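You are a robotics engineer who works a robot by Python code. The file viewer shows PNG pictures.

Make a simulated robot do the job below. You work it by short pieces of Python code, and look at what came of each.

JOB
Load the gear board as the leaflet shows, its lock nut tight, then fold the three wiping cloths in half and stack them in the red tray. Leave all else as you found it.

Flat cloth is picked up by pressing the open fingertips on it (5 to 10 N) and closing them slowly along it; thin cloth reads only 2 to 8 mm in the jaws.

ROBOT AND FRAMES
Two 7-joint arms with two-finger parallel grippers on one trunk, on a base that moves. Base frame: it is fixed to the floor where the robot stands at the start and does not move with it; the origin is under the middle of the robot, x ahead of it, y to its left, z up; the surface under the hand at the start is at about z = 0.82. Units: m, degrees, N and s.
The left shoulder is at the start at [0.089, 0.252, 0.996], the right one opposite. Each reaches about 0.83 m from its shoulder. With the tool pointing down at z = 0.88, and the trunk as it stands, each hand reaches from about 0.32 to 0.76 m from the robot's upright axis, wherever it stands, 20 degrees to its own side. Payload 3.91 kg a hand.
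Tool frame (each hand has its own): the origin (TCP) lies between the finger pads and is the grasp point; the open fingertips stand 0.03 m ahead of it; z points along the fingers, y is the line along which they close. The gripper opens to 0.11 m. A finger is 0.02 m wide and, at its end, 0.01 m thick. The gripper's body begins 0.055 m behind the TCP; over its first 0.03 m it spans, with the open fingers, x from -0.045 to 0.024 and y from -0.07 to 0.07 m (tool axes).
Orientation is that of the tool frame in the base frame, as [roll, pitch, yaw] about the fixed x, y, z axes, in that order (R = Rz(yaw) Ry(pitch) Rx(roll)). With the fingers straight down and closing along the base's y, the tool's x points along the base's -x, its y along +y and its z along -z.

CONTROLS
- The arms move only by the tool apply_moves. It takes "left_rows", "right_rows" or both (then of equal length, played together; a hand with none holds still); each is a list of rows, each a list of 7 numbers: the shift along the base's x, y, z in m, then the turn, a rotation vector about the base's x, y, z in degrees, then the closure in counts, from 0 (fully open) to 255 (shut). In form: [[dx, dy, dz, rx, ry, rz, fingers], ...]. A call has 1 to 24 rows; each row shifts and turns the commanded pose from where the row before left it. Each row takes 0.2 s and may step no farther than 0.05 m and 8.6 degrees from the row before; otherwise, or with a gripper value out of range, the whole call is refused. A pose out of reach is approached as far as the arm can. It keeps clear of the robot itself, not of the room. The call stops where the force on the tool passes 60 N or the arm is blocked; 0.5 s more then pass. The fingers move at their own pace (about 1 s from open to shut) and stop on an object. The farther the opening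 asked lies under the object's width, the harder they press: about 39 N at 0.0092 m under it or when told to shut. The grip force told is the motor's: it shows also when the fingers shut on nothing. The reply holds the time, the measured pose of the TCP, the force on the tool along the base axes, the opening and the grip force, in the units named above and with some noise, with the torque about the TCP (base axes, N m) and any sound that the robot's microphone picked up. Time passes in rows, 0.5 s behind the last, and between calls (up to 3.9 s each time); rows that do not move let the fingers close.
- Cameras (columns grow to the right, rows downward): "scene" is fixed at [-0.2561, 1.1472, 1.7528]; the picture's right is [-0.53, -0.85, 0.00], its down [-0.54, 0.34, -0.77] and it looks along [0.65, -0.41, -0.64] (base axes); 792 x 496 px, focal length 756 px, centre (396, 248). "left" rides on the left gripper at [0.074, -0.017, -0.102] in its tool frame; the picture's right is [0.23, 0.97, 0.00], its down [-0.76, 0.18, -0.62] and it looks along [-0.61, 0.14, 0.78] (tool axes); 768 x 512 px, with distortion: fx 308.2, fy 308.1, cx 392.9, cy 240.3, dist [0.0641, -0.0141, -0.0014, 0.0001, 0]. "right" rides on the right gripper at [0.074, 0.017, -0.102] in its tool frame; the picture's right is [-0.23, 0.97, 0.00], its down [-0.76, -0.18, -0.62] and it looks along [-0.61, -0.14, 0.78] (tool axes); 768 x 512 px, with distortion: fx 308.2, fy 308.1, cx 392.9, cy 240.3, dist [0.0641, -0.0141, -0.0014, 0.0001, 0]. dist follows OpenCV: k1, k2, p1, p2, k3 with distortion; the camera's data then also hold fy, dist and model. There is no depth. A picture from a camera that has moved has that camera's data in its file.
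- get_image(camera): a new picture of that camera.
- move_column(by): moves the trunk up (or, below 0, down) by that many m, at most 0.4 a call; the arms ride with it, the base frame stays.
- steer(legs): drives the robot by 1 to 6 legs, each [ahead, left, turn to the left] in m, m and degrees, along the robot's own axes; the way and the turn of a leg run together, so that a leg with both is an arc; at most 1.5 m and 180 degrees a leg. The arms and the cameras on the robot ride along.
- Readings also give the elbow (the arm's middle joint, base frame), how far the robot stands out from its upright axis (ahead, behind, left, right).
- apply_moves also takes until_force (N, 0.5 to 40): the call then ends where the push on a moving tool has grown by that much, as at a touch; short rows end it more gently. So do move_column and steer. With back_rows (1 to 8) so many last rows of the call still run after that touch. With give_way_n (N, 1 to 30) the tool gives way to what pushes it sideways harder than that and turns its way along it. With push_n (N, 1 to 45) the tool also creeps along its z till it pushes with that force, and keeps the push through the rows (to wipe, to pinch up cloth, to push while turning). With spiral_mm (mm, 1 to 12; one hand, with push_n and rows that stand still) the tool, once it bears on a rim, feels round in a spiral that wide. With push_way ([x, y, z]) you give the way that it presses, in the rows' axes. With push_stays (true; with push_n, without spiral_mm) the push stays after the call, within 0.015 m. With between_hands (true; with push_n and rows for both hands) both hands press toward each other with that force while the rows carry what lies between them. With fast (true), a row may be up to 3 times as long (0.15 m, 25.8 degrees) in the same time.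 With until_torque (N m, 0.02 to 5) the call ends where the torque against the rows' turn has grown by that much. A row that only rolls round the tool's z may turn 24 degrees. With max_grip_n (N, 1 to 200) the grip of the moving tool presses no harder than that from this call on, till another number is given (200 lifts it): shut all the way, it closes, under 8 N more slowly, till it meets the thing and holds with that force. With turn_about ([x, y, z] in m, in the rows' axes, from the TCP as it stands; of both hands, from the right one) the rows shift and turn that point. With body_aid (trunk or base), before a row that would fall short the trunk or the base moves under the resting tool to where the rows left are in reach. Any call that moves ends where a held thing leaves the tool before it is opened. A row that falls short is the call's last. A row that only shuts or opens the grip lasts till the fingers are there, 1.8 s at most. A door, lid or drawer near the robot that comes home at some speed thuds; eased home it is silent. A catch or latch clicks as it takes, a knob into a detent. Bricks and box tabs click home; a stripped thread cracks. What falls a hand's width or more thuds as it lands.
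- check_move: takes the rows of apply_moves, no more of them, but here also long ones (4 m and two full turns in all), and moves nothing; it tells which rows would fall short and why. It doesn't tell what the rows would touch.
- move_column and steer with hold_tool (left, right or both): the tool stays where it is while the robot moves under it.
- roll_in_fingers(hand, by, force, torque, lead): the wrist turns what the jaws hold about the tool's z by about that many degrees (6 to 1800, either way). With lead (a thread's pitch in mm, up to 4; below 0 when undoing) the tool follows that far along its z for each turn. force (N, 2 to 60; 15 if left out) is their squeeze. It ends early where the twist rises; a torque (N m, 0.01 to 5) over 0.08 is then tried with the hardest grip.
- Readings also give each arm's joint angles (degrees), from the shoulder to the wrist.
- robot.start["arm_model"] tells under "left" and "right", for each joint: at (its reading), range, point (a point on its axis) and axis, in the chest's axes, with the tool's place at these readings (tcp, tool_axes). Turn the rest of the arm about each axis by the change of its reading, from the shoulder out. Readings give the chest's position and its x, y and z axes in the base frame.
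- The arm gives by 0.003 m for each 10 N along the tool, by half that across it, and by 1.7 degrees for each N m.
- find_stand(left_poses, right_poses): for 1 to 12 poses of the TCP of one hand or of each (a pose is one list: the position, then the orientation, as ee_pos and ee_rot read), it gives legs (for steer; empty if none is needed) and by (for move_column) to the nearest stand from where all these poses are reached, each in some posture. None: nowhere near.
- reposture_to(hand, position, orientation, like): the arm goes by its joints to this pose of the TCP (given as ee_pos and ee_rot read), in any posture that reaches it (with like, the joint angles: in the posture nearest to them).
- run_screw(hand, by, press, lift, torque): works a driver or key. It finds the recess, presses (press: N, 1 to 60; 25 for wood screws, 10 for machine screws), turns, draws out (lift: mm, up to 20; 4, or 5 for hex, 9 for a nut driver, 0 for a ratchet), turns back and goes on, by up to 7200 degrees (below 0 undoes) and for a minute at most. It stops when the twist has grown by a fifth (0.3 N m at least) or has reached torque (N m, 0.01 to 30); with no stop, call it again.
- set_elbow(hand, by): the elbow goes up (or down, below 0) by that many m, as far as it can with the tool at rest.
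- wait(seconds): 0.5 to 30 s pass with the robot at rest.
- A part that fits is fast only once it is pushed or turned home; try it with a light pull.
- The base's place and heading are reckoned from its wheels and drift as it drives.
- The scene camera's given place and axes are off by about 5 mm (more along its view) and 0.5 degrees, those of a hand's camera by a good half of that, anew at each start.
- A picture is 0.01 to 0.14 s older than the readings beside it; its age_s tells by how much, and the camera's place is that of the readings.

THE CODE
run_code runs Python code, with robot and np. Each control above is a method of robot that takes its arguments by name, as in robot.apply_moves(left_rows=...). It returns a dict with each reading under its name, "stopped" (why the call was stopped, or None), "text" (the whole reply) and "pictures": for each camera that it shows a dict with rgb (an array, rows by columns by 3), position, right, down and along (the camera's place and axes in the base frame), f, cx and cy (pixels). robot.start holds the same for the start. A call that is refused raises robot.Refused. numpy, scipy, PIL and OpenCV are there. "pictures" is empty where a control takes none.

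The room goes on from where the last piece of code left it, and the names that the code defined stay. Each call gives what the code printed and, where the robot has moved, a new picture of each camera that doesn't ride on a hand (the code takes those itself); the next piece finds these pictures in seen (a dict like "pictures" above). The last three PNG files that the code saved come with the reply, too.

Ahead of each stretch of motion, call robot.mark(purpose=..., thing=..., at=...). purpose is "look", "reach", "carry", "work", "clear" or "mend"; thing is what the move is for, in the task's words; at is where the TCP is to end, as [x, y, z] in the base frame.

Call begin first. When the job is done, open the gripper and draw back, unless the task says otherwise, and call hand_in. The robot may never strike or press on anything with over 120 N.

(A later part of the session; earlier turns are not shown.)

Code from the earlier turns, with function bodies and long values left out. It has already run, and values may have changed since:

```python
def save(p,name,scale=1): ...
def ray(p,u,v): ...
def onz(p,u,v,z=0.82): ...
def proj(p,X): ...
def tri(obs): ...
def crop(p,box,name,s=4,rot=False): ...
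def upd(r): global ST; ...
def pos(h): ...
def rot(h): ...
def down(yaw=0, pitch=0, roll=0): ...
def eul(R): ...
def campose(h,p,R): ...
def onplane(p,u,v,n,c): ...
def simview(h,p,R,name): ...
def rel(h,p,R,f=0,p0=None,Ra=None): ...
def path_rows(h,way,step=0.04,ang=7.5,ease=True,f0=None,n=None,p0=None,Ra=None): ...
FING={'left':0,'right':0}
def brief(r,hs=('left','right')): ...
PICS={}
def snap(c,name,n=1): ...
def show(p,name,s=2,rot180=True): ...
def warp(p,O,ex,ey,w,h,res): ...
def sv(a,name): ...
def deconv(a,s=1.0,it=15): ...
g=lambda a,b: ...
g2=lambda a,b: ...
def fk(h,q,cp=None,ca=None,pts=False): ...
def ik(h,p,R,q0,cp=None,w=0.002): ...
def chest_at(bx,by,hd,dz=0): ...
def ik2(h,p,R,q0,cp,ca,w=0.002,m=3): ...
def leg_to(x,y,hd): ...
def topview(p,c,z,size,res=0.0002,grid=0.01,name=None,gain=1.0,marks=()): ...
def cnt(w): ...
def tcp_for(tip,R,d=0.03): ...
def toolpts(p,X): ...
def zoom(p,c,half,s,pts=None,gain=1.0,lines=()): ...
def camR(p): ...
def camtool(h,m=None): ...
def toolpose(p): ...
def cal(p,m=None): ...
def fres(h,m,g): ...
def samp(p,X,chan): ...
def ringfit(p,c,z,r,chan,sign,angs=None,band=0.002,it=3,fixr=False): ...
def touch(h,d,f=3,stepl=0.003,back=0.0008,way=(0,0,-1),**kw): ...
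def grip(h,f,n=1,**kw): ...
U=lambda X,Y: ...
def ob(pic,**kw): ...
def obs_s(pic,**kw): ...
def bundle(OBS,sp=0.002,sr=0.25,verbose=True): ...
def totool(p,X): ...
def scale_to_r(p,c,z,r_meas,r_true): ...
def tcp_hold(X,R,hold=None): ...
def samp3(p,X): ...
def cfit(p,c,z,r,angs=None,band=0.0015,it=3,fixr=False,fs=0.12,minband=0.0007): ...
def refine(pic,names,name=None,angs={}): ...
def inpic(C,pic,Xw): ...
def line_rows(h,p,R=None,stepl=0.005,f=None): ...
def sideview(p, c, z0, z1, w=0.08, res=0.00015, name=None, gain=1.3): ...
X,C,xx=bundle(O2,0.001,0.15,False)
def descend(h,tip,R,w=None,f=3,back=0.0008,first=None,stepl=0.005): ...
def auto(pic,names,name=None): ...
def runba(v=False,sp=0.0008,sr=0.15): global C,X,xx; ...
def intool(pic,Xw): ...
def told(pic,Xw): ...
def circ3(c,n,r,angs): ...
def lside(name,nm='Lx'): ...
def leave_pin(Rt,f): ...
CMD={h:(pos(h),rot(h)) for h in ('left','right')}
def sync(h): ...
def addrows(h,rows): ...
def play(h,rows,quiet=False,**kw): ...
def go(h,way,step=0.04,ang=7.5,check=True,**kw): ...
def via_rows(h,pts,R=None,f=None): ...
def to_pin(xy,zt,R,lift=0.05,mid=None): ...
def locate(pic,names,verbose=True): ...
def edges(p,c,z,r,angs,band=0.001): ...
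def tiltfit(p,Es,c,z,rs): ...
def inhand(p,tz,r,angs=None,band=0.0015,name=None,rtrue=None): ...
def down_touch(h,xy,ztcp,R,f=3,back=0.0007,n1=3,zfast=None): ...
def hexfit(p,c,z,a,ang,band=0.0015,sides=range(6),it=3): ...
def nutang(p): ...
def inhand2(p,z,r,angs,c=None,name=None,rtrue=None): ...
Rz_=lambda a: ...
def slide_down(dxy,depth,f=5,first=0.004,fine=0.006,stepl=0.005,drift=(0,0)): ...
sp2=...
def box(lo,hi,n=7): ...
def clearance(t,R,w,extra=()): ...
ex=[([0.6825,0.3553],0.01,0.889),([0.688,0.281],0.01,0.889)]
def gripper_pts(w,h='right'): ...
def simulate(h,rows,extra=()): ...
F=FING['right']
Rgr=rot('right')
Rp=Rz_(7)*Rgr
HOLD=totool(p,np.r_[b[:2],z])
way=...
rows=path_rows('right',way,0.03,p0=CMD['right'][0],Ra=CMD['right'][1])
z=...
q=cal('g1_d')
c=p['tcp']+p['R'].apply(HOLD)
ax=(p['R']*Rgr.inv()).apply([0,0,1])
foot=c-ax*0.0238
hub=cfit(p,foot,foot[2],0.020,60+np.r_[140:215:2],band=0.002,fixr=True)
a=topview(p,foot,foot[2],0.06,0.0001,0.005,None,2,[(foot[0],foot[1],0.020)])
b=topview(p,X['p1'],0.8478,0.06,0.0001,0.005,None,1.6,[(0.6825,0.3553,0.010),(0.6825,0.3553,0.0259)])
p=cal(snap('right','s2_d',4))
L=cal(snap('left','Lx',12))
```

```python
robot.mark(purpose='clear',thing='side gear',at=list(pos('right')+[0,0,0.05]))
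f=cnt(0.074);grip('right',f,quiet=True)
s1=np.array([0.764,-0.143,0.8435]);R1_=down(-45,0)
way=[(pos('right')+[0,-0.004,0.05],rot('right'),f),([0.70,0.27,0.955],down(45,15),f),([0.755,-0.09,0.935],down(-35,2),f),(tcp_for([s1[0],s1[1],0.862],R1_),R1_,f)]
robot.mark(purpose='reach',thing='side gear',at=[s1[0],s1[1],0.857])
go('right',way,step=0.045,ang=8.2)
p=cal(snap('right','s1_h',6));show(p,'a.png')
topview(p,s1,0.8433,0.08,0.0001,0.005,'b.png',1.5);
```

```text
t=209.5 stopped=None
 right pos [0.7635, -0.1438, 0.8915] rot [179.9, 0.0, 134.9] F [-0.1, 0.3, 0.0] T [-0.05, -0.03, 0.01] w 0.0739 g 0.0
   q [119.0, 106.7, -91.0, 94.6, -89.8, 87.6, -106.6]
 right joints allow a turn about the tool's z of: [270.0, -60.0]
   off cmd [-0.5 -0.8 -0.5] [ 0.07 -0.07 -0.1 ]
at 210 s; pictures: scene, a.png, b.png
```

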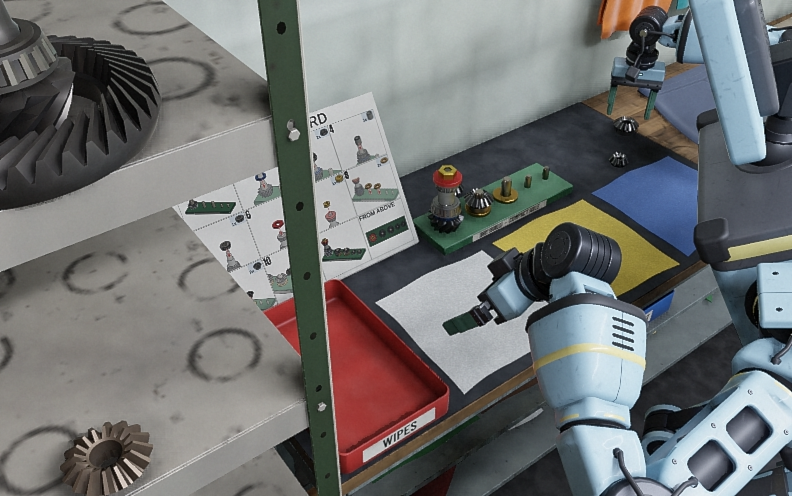

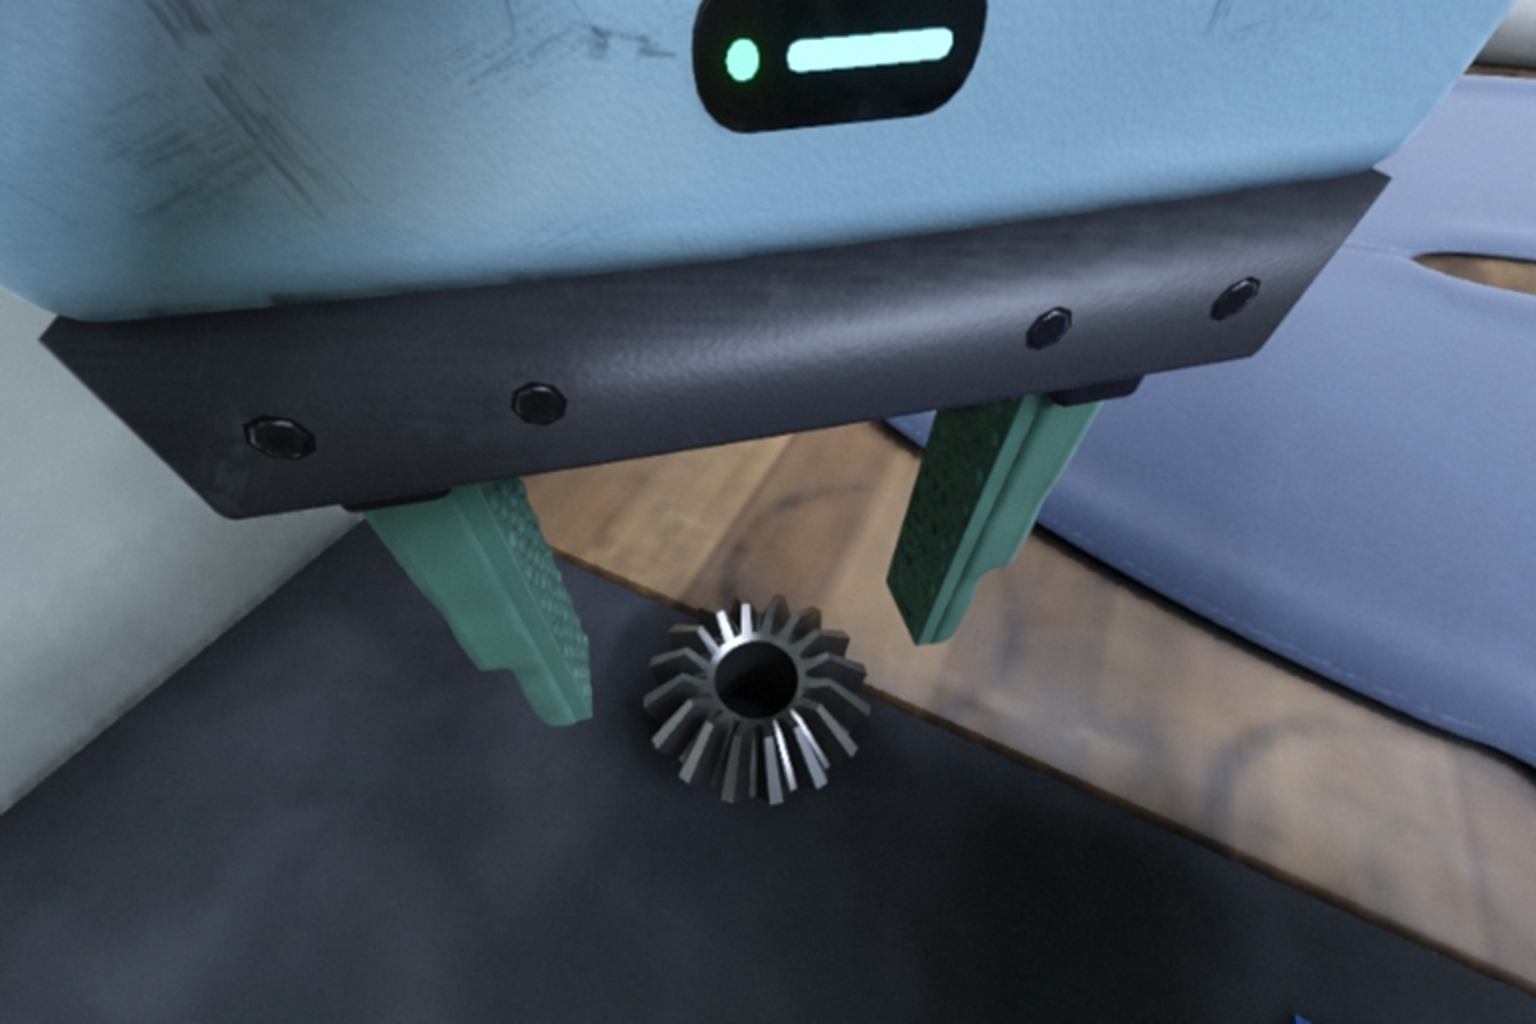

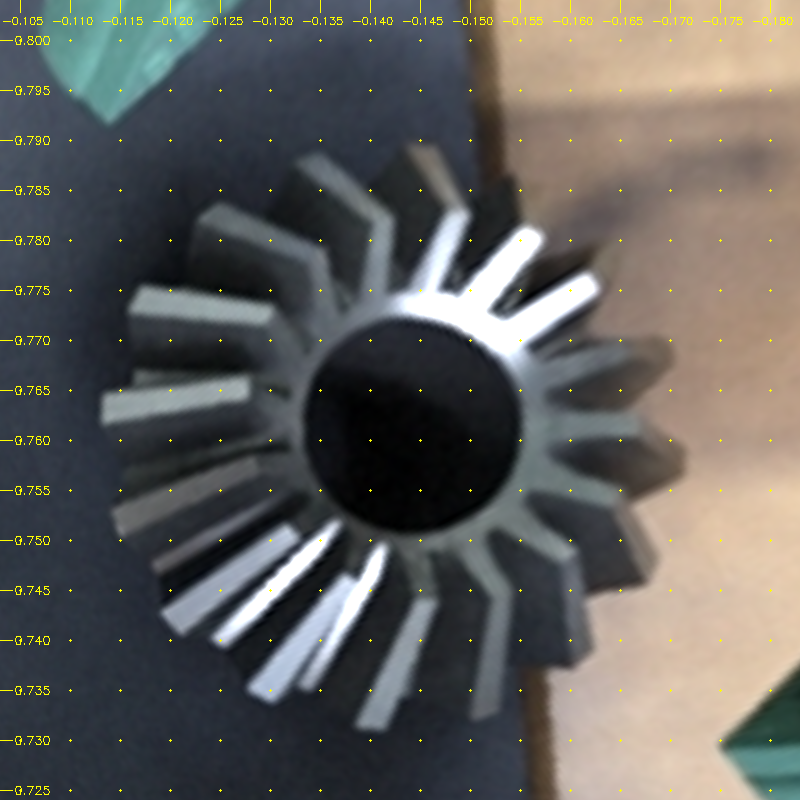

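```python
p=cal('s1_h');z=0.8437;f1=cfit(p,[0.7614,-0.1444],z,0.011);print(f1)
t=np.array([f1[0]+0.0006,f1[1]-0.0001,0.857])
go('right',[(t+[0,0,0.016],R1_,f),(t,R1_,f)],step=0.015)
r=grip('right',cnt(0.044));assert 0.057<r['right_width']<0.061
p=cal(snap('right','s1_g',6));b=cfit(p,f1,z,0.011,band=0.002);HOLD=totool(p,np.r_[b[:2],z]);print(b,HOLD)
sync('right');F=FING['right'];Rgr=rot('right');Rp=Rz_(-41)*Rgr
way=[(pos('right')+[0,0.003,0.05],Rgr,F),(tcp_hold([0.72,0.10,0.935],Rz_(-25)*Rgr),Rz_(-25)*Rgr,F),(tcp_hold([0.692,0.245,0.928],Rp),Rp,F),(tcp_hold([0.688,0.281,0.918],Rp),Rp,F)]
robot.mark(purpose='carry',thing='side gear',at=list(tcp_hold([0.688,0.281,0.872],Rp)))
go('right',way)
p=cal(snap('right','s1_p',8));show(p,'a.png')
```

```text
[ 0.7614 -0.144   0.0109  0.0001]
t=210.8 stopped=None
 right pos [0.7617, -0.1447, 0.857] rot [179.9, 0.0, 135.0] F [-0.1, 0.2, 0.0] T [-0.04, -0.02, 0.01] w 0.0739 g 0.1
   q [120.0, 106.5, -97.5, 94.5, -90.5, 82.0, -106.7]
 right joints allow a turn about the tool's z of: [270.0, -60.0]
   off cmd [-0.3 -0.6  0. ] [ 0.07 -0.07 -0.  ]
t=211.3 stopped=None
 right pos [0.7619, -0.1445, 0.857] rot [179.9, 0.1, 135.0] F [0.0, 0.3, -0.2] T [0.0, -0.05, 0.01] w 0.0592 g 39.2
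   q [119.9, 106.5, -97.5, 94.5, -90.6, 82.1, -106.7]
 right joints allow a turn about the tool's z of: [270.0, -60.0]
   off cmd [-0.1 -0.4  0. ] [ 0.   -0.14  0.  ]
[ 0.7617 -0.1446  0.011   0.0001] [-0.0001  0.0001  0.0131]
t=214.6 stopped=None
 right pos [0.6879, 0.2812, 0.9312] rot [179.7, 0.1, 94.0] F [-0.2, -0.2, -2.7] T [0.01, -0.03, 0.01] w 0.0592 g 39.2
   q [121.7, 54.7, -87.0, 102.5, -88.6, 93.9, -5.8]
 right joints allow a turn about the tool's z of: [170.0, -160.0]
   off cmd [0.  0.1 0.1] [ 0.01 -0.2   0.  ]
at 215 s; pictures: scene, a.png
```

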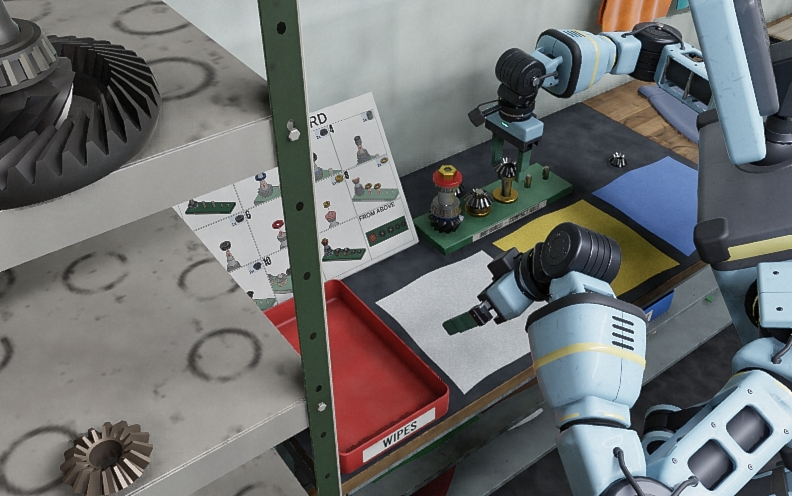

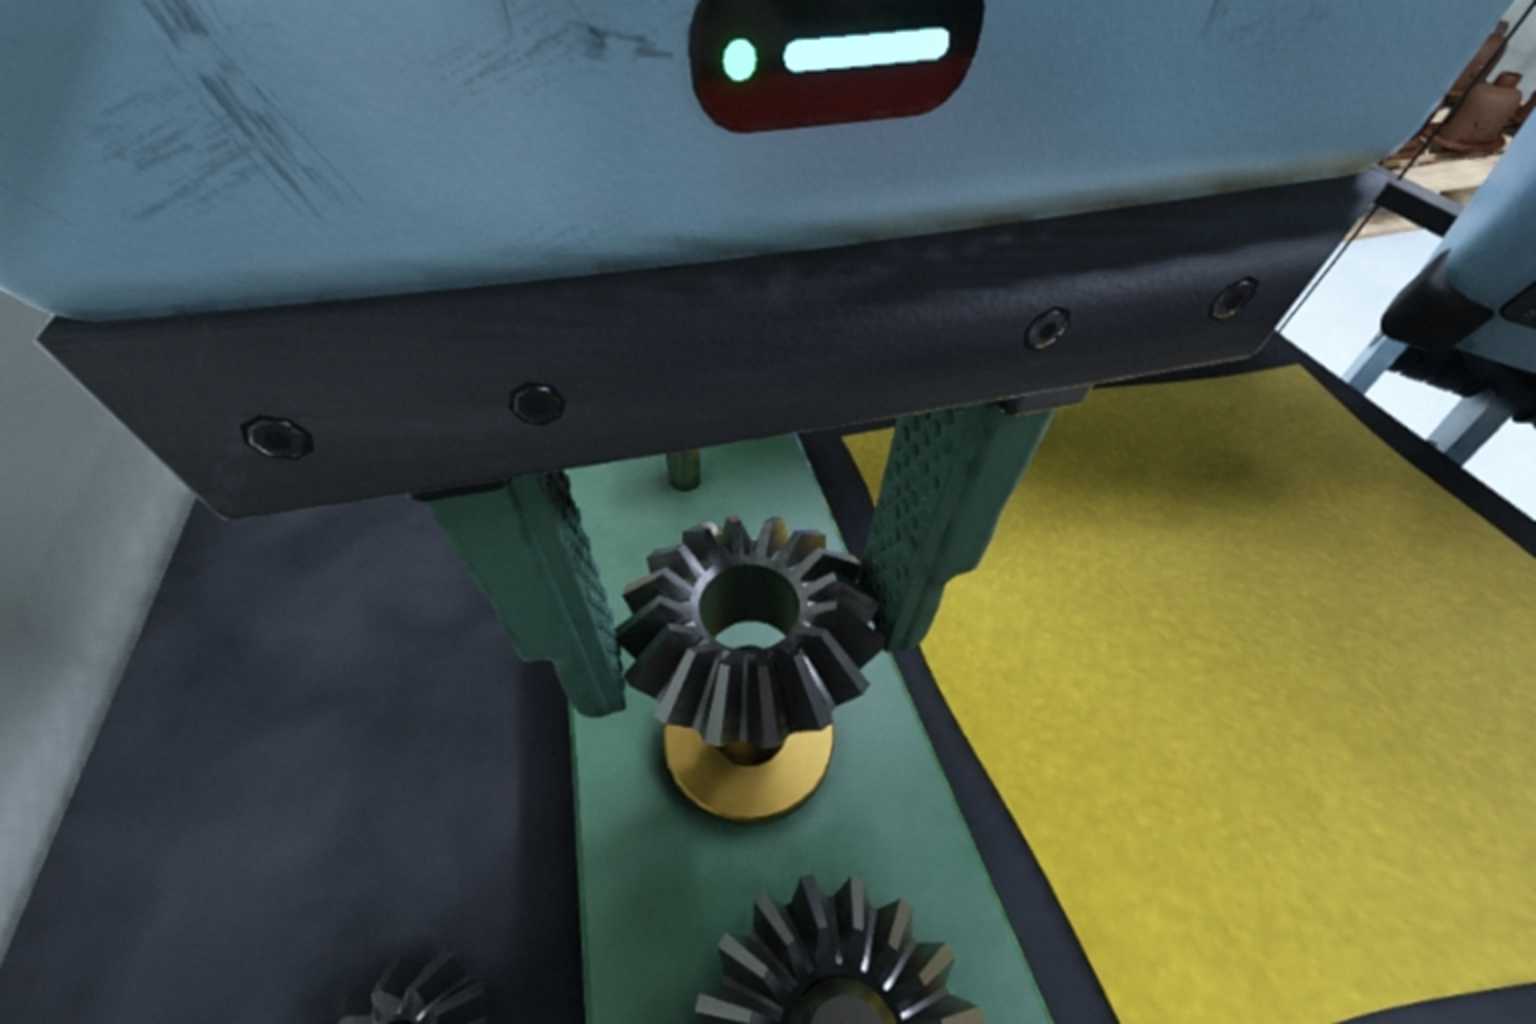

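```python
p=cal('s1_p')
print(cfit(p,X['p2'],0.8475,0.0259,np.r_[10:180:2],band=0.003,it=4),cfit(p,X['p2'],0.8483,0.0116,np.r_[40:150:3],band=0.002,it=4,fixr=True))
c=p['tcp']+p['R'].apply(HOLD);print(c,cfit(p,c,c[2],0.011))
q=cal('g2_d');print('earlier',cfit(q,X['p2'],0.8478,0.0259,20+np.r_[120:240:2],band=0.002,it=4),cfit(q,X['p2'],0.8882,0.0076,band=0.003,it=4))
a=topview(p,X['p2'],0.888,0.04,0.00006,0.005,None,2,[(0.688,0.281,0.0076)]);b=topview(p,X['p2'],0.8478,0.06,0.00009,0.005,None,1.6,[(0.688,0.281,0.010),(0.688,0.281,0.0259)])
sv(np.concatenate([a,b],1),'a.png')
```

```text
[0.6888 0.2806 0.0263 0.0001] [0.6882 0.2815 0.0116 0.    ]
[0.6873 0.281  0.9179] [0.6875 0.281  0.011  0.    ]
earlier [0.6891 0.2812 0.0265 0.    ] [0.6872 0.2815 0.0075 0.0001]
at 215 s; pictures: a.png
```

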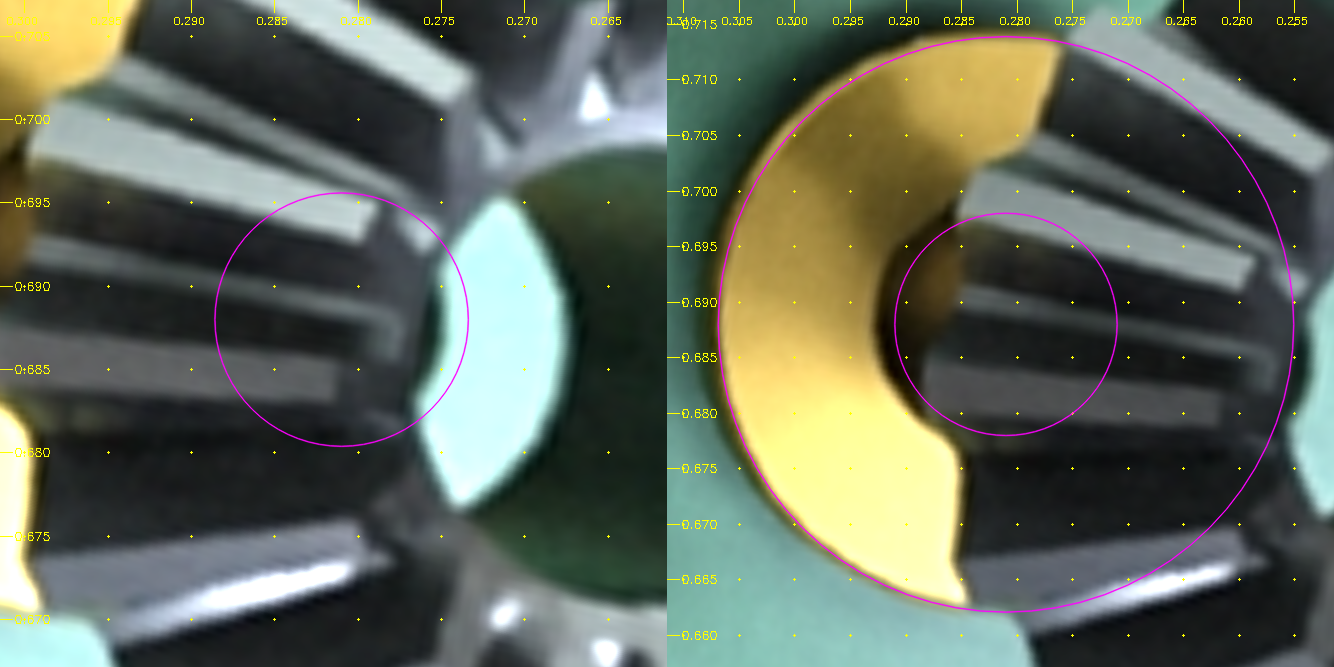

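```python
r=slide_down((0.0004,0.0009),0.049,f=6)
print('gear foot',pos('right')+rot('right').apply(HOLD)-[0,0,0.0242])
p=cal(snap('right','s1_d',6));show(p,'a.png')
print(cfit(p,X['p2'],0.888,0.0076,band=0.003,it=4))
```

```text
t=217.8 stopped=stopped in row 13 (right hand): the force on the tool changed by as much as was asked; the commanded pose now lies on the row's line, as far along as the tool got
 right pos [0.6883, 0.2823, 0.8876] rot [179.7, 0.1, 94.1] F [-0.6, 0.1, -2.1] T [-0.02, -0.07, 0.0] w 0.0592 g 39.1
   q [117.0, 54.6, -88.3, 102.5, -92.3, 89.6, -6.0]
 right joints allow a turn about the tool's z of: [170.0, -160.0] | stopped in row 13 (right hand): the force on the tool changed by as much as was asked; the commanded pose now lies on the row's line, as far along as the tool got
   off cmd [0. 0. 0.] [0. 0. 0.]
gear foot [0.6885 0.2822 0.8503]
[0.6877 0.2821 0.0075 0.0001]
at 218 s; pictures: scene, a.png
```

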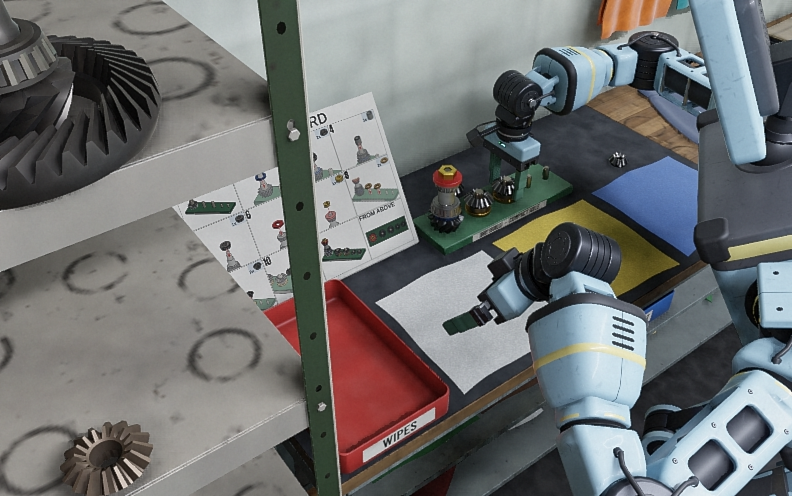

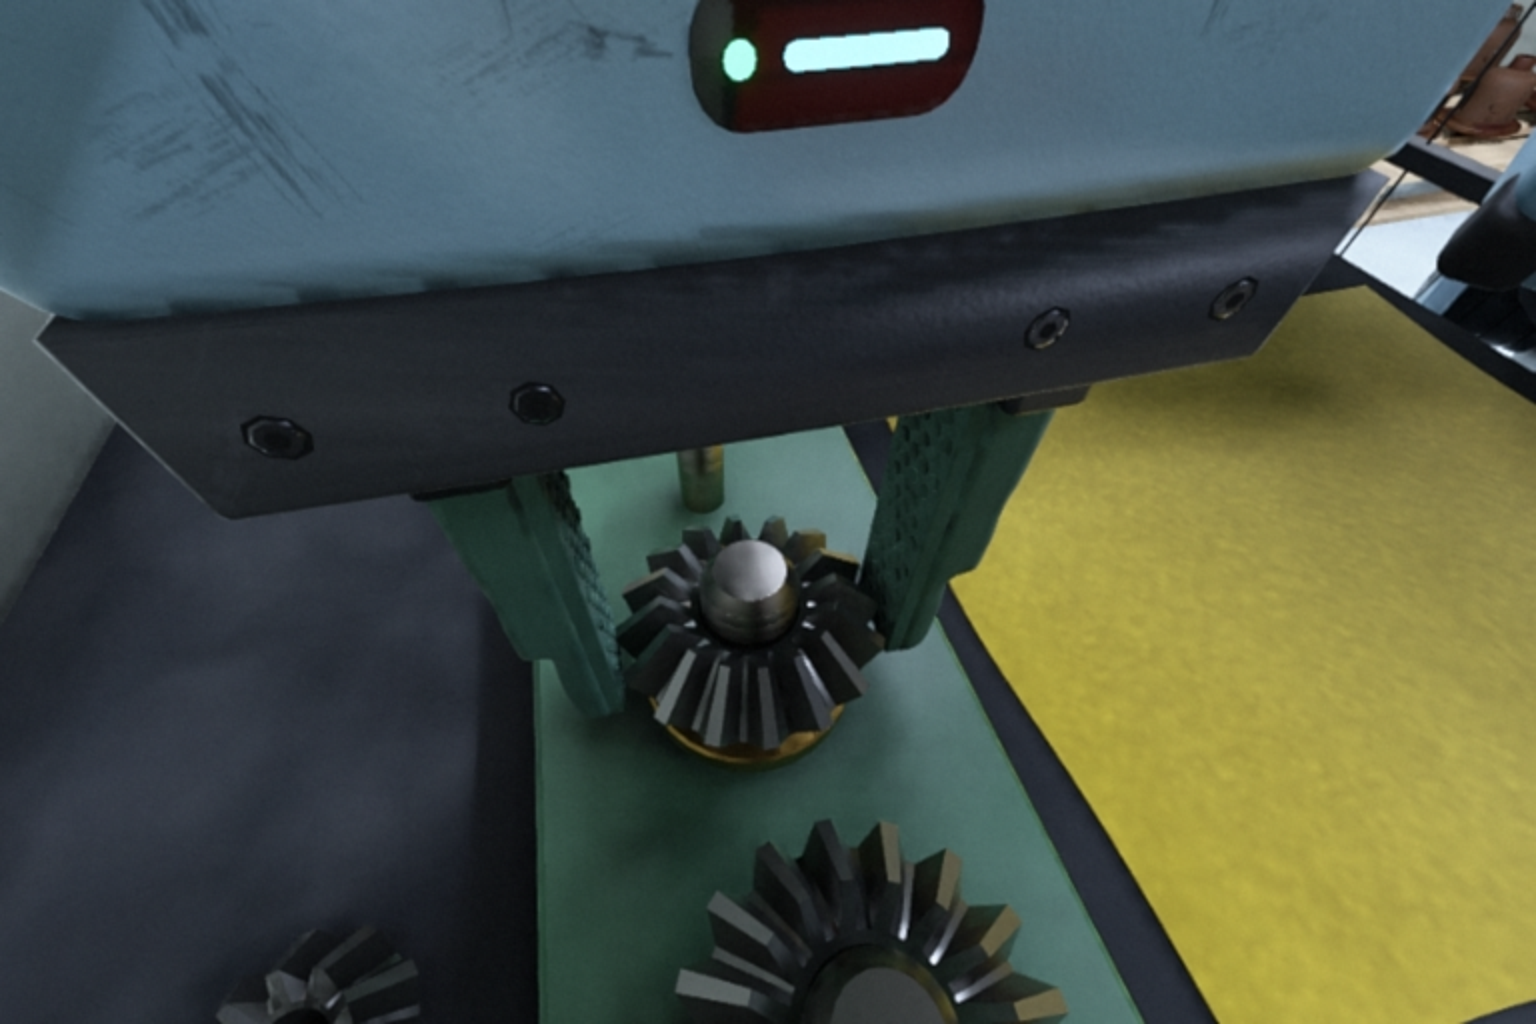

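```python
robot.mark(purpose='clear',thing='side gear',at=list(pos('right')+[0,0,0.05]))
f=cnt(0.072);grip('right',f,quiet=True)
p=cal(snap('right','s1_r',6))
sv(np.concatenate([zoom(PICS[k],(392,195),(80,75),5,gain=2)[::-1,::-1] for k in ('s1_d','s1_r')],1),'a.png')
Rs2=down(-10,0);f2=cnt(0.060)
way=[(pos('right')+[0,0,0.045],rot('right'),f),([0.735,0.305,0.945],down(-55,0),f),([0.78,0.335,0.91],down(-18,0),f2),(tcp_for([0.788,0.3392,0.852],Rs2),Rs2,f2)]
rows=path_rows('right',way,0.035,8.2,p0=CMD['right'][0],Ra=CMD['right'][1]);ex2=[([0.6825,0.3553],0.03,0.879),([0.6825,0.3553],0.01,0.889),([0.688,0.281],0.03,0.879)];simulate('right',rows,ex2);print(robot.check_move(right_rows=rows)['text'])
```

```text
[0.688 0.282 0.881] [119. 150.  37.  42.  62.   6.]
[0.689 0.283 0.904] [125. 149.  54.  49.  64.  25.]
[0.696 0.286 0.909] [126. 135.  57.  50.  63.  30.]
[0.71  0.293 0.913] [122. 116.  58.  50.  62.  34.]
[0.726 0.3   0.915] [119.  97.  59.  50.  60.  36.]
[0.738 0.307 0.915] [119.  83.  59.  51.  61.  36.]
[0.748 0.313 0.912] [121.  72.  55.  51.  63.  33.]
[0.758 0.32  0.906] [121.  63.  49.  51.  65.  28.]
[0.767 0.327 0.897] [115.  55.  40.  53.  70.  27.]
[0.776 0.333 0.886] [108.  50.  30.  58.  77.  36.]
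[0.785 0.337 0.866] [103.  46.  20.  66.  86.  49.]
[0.788 0.339 0.852] [102.  45.  15.  70.  78.  52.]
every row is in reach
at 218 s; pictures: scene, a.png
```

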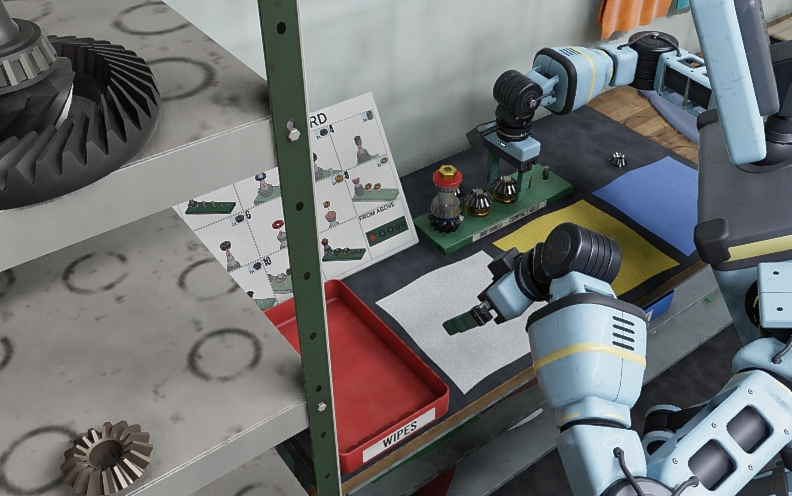

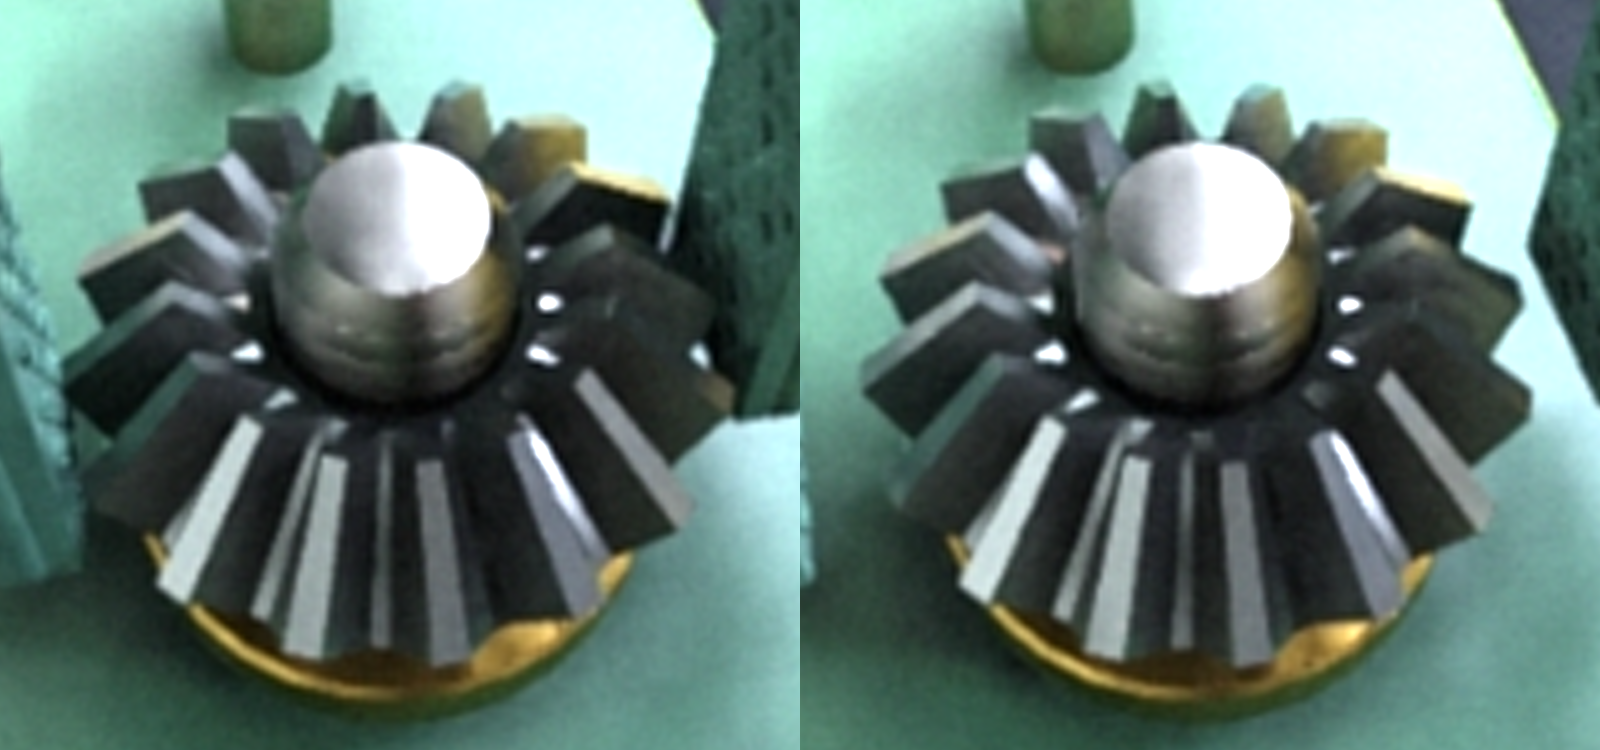

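```python
Rs2=down(-86,0);f2=cnt(0.057)
way=[(pos('right')+[0,0,0.042],rot('right'),f),([0.76,0.32,0.935],Rs2,f2),(tcp_for([0.788,0.3392,0.850],Rs2),Rs2,f2)]
rows=path_rows('right',way,0.035,8.2,p0=CMD['right'][0],Ra=CMD['right'][1]);simulate('right',rows,ex2);print(clearance([0.788,0.3392,0.852],Rs2,0.057,ex2))
robot.mark(purpose='reach',thing='spider gear',at=[0.788,0.3392,0.851])
go('right',way,step=0.035)
p=cal(snap('right','sp2_h',6));show(p,'a.png')
topview(p,sp2,0.832,0.07,0.0001,0.005,'b.png',1.8);
```

```text
[0.688 0.282 0.88 ] [118. 150.  37.  42.  62.   6.]
[0.69  0.283 0.901] [123. 149.  51.  46.  62.  22.]
[0.715 0.296 0.904] [102. 123.  50.  33.  44.  24.]
[0.751 0.315 0.905] [76. 86. 62. 29. 36. 26.]
[0.77  0.327 0.898] [63. 65. 70. 29. 43. 31.]
[0.784 0.336 0.868] [55. 51. 67. 31. 45. 39.]
[0.788 0.339 0.85 ] [52. 47. 66. 28. 48. 39.]
[0.0522 0.0468 0.0652 0.028  0.0422 0.0334]
t=220.2 stopped=None
 right pos [0.788, 0.3392, 0.88] rot [-179.8, 0.1, 94.1] F [-0.2, 0.0, 0.2] T [0.0, -0.04, 0.01] w 0.0586 g 0.1
   q [115.9, 39.4, -86.4, 68.0, -93.2, 89.7, -25.4]
 right joints allow a turn about the tool's z of: [190.0, -140.0]
   off cmd [0. 0. 0.] [-0.11  0.19  0.1 ]
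at 220 s; pictures: scene, a.png, b.png
```

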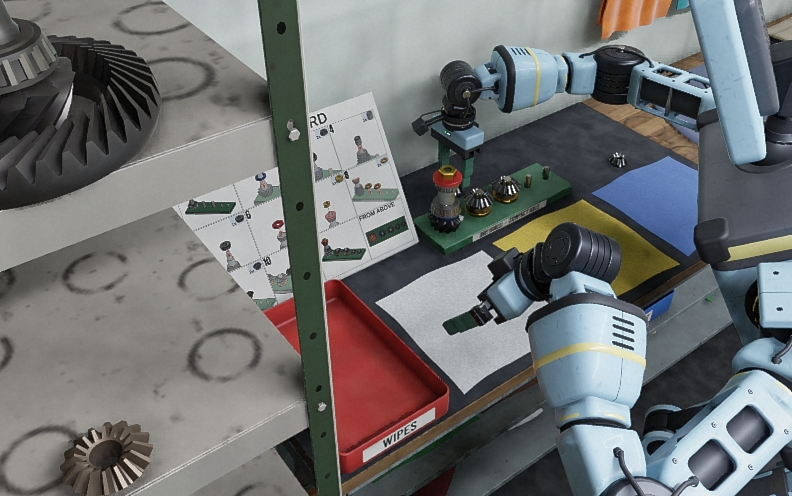

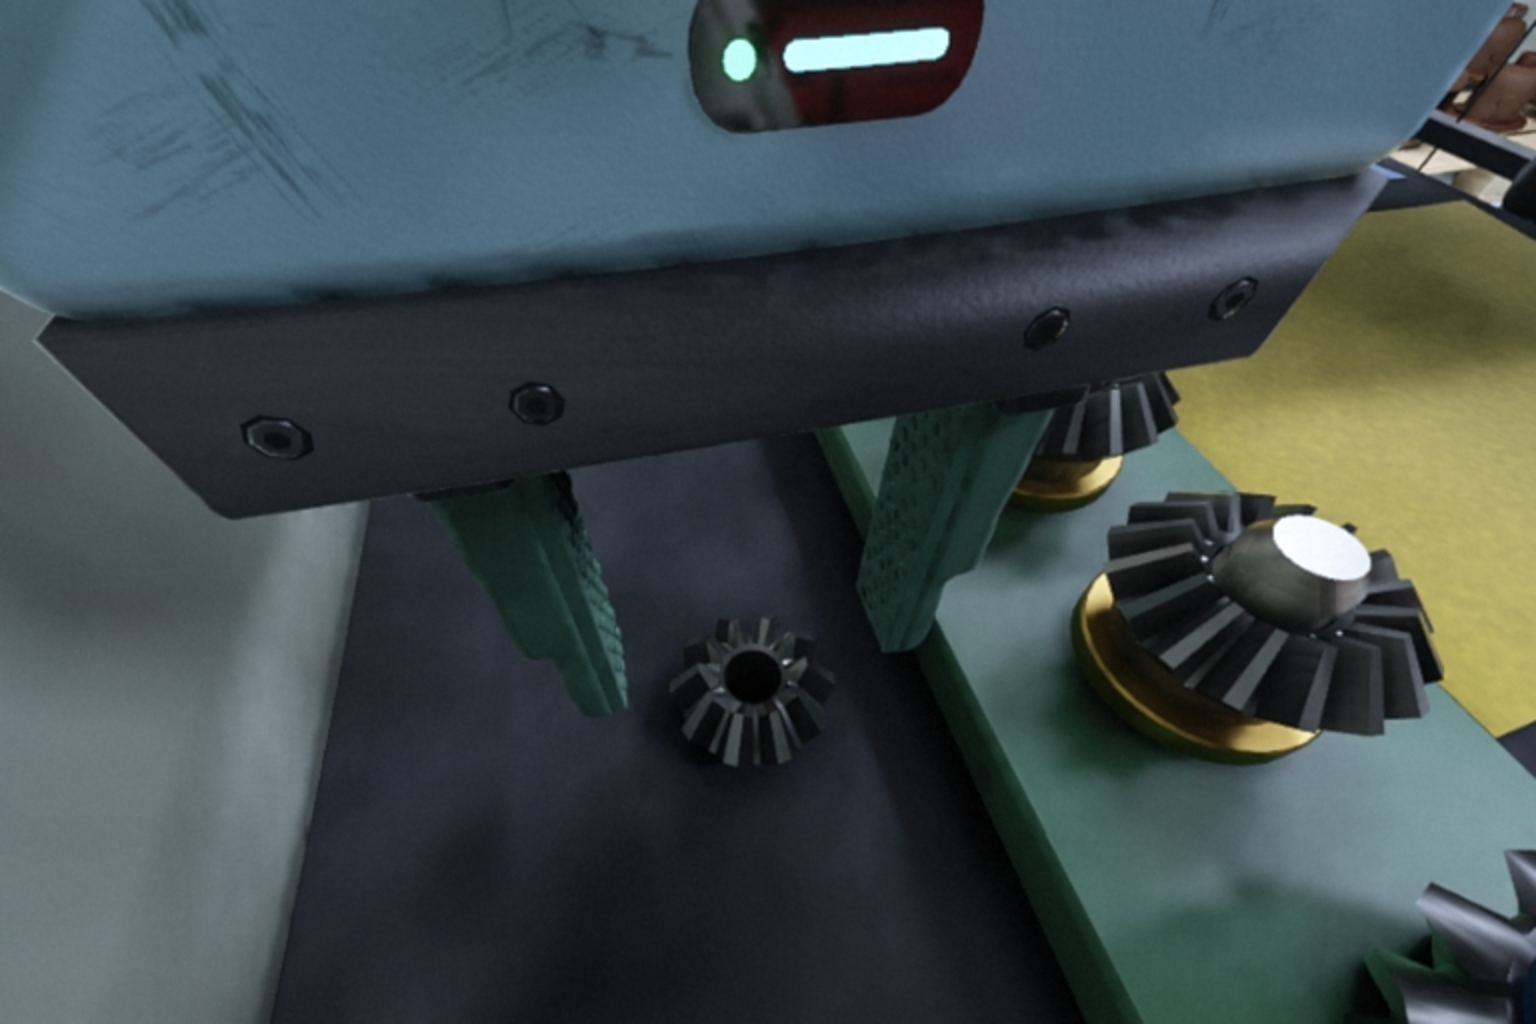

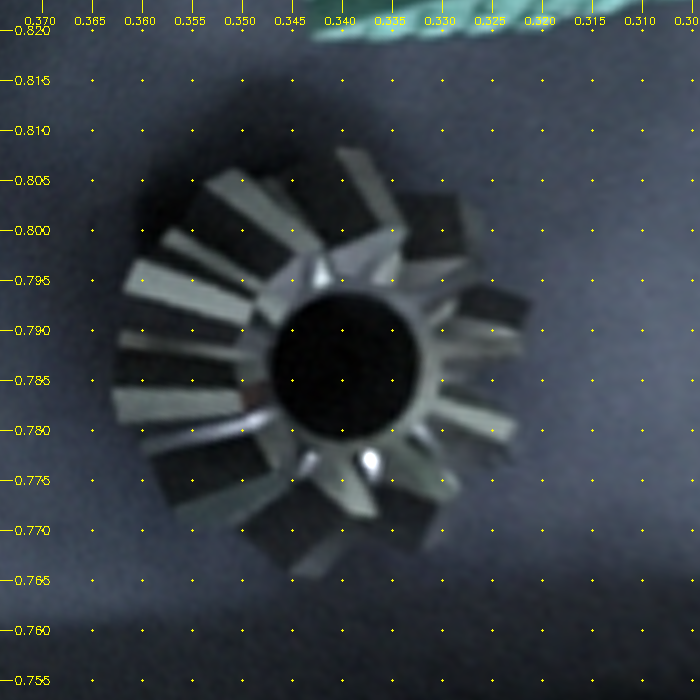

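```python
import inspect
p=cal(snap('right','sp2_h2',3))
f_=cfit(p,(0.7863,0.3397),0.832,0.0074,band=0.002,it=4);print(f_)
topview(p,f_[:2],0.832,0.09,0.00012,0.005,'a.png',1.4,[f_[:3]])
show(p,'b.png')
print(CMD['right'][0],eul(CMD['right'][1]),FING)
```

```text
[0.7864 0.3397 0.0075 0.0001]
[0.788  0.3392 0.88  ] [np.float64(-179.99999999999997), np.float64(0.0), np.float64(94.00000000000003)] {'left': 0.0, 'right': 123.0}
at 220 s; pictures: a.png, b.png
```

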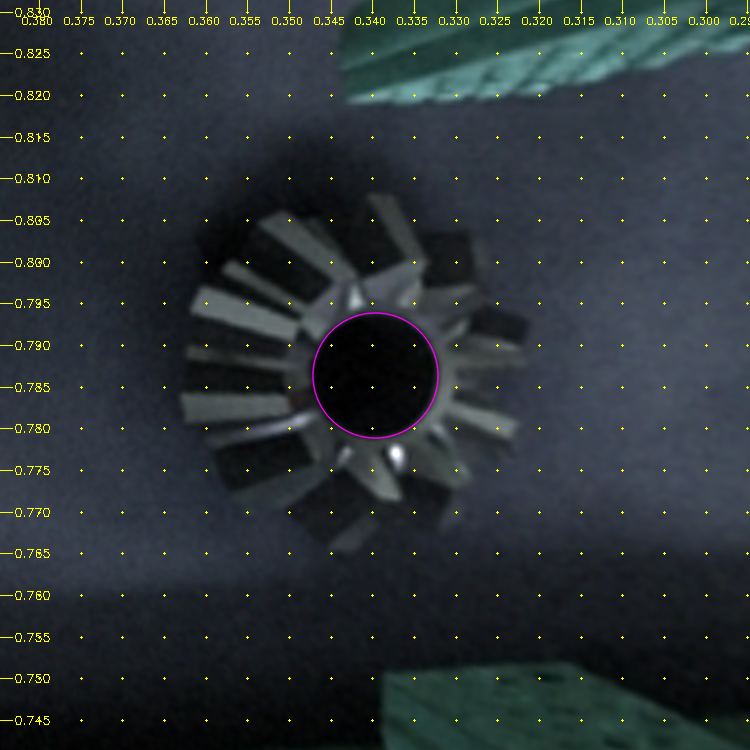

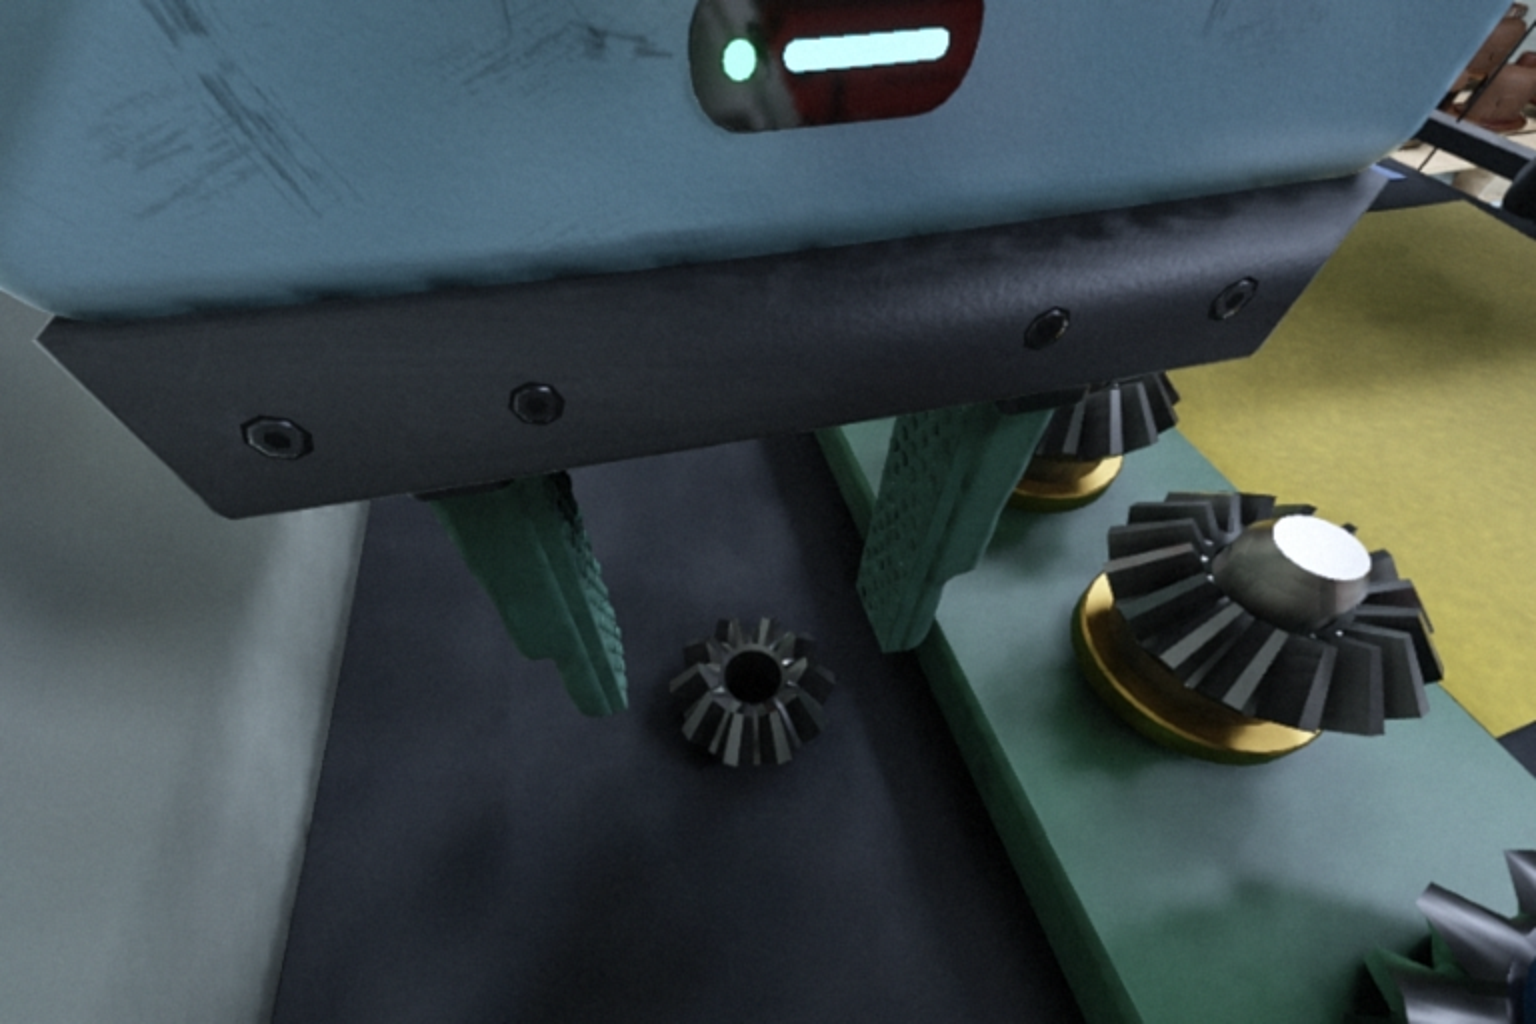

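```python
for XY in [(815,430),(935,600),(1030,780),(1137,1020)]:
    print(onz(p,*U(*XY),0.8415).round(4))
for XY in [(900,650),(985,850),(1075,1015)]:
    print('foot',onz(p,*U(*XY),0.820).round(4))
# finger outline in tool frame (near-side face x=+0.01)
for XY in [(882,651),(915,648),(937,610),(940,583),(975,568),(1030,450),(1050,410),(858,592),(900,420)]:
    o=p['tcp']+p['R'].apply([0.01,0,0]);n=p['R'].apply([1,0,0])
    print(XY,totool(p,onplane(p,*U(*XY),o,n)).round(4))
```

```text
[0.7513 0.2596 0.8415]
[0.7352 0.3305 0.8415]
[0.7314 0.378  0.8415]
[0.7316 0.4185 0.8415]
foot [0.7415 0.333  0.82  ]
foot [0.7386 0.3863 0.82  ]
foot [0.7331 0.4173 0.82  ]
(882, 651) [-0.1361 -0.4196  1.1536]
(915, 648) [-0.1218 -0.4806  1.111 ]
(937, 610) [-0.1368 -0.536   1.0457]
(940, 583) [-0.1536 -0.5538  1.0133]
(975, 568) [-0.1464 -0.6168  0.9621]
(1030, 450) [-0.1965 -0.7526  0.7893]
(1050, 410) [-0.2122 -0.7982  0.7324]
(858, 592) [-0.1921 -0.4016  1.117 ]
(900, 420) [-0.2958 -0.5648  0.8679]
at 220 s; pictures: none, as the robot has not moved
```

```python
robot.mark(purpose='reach',thing='spider gear',at=[0.7864,0.3397,0.8515])
FING['right']=cnt(0.051)
r=down_touch('right',(0.7864,0.3397),0.8512,Rs2,f=3,back=0.0007)
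p=cal(snap('right','sp2_d',2));show(p,'b.png')
```

```text
t=222.4 stopped=None
 right pos [0.7861, 0.3401, 0.8514] rot [-179.8, 0.1, 93.8] F [0.2, 0.2, 0.2] T [-0.02, 0.03, 0.01] w 0.0505 g 0.1
   q [114.3, 39.2, -88.7, 67.9, -93.2, 86.1, -24.9]
 right joints allow a turn about the tool's z of: [190.0, -140.0]
   off cmd [-0.3  0.4 -0.5] [-0.11  0.19 -0.2 ]
at 222 s; pictures: scene, b.png
```

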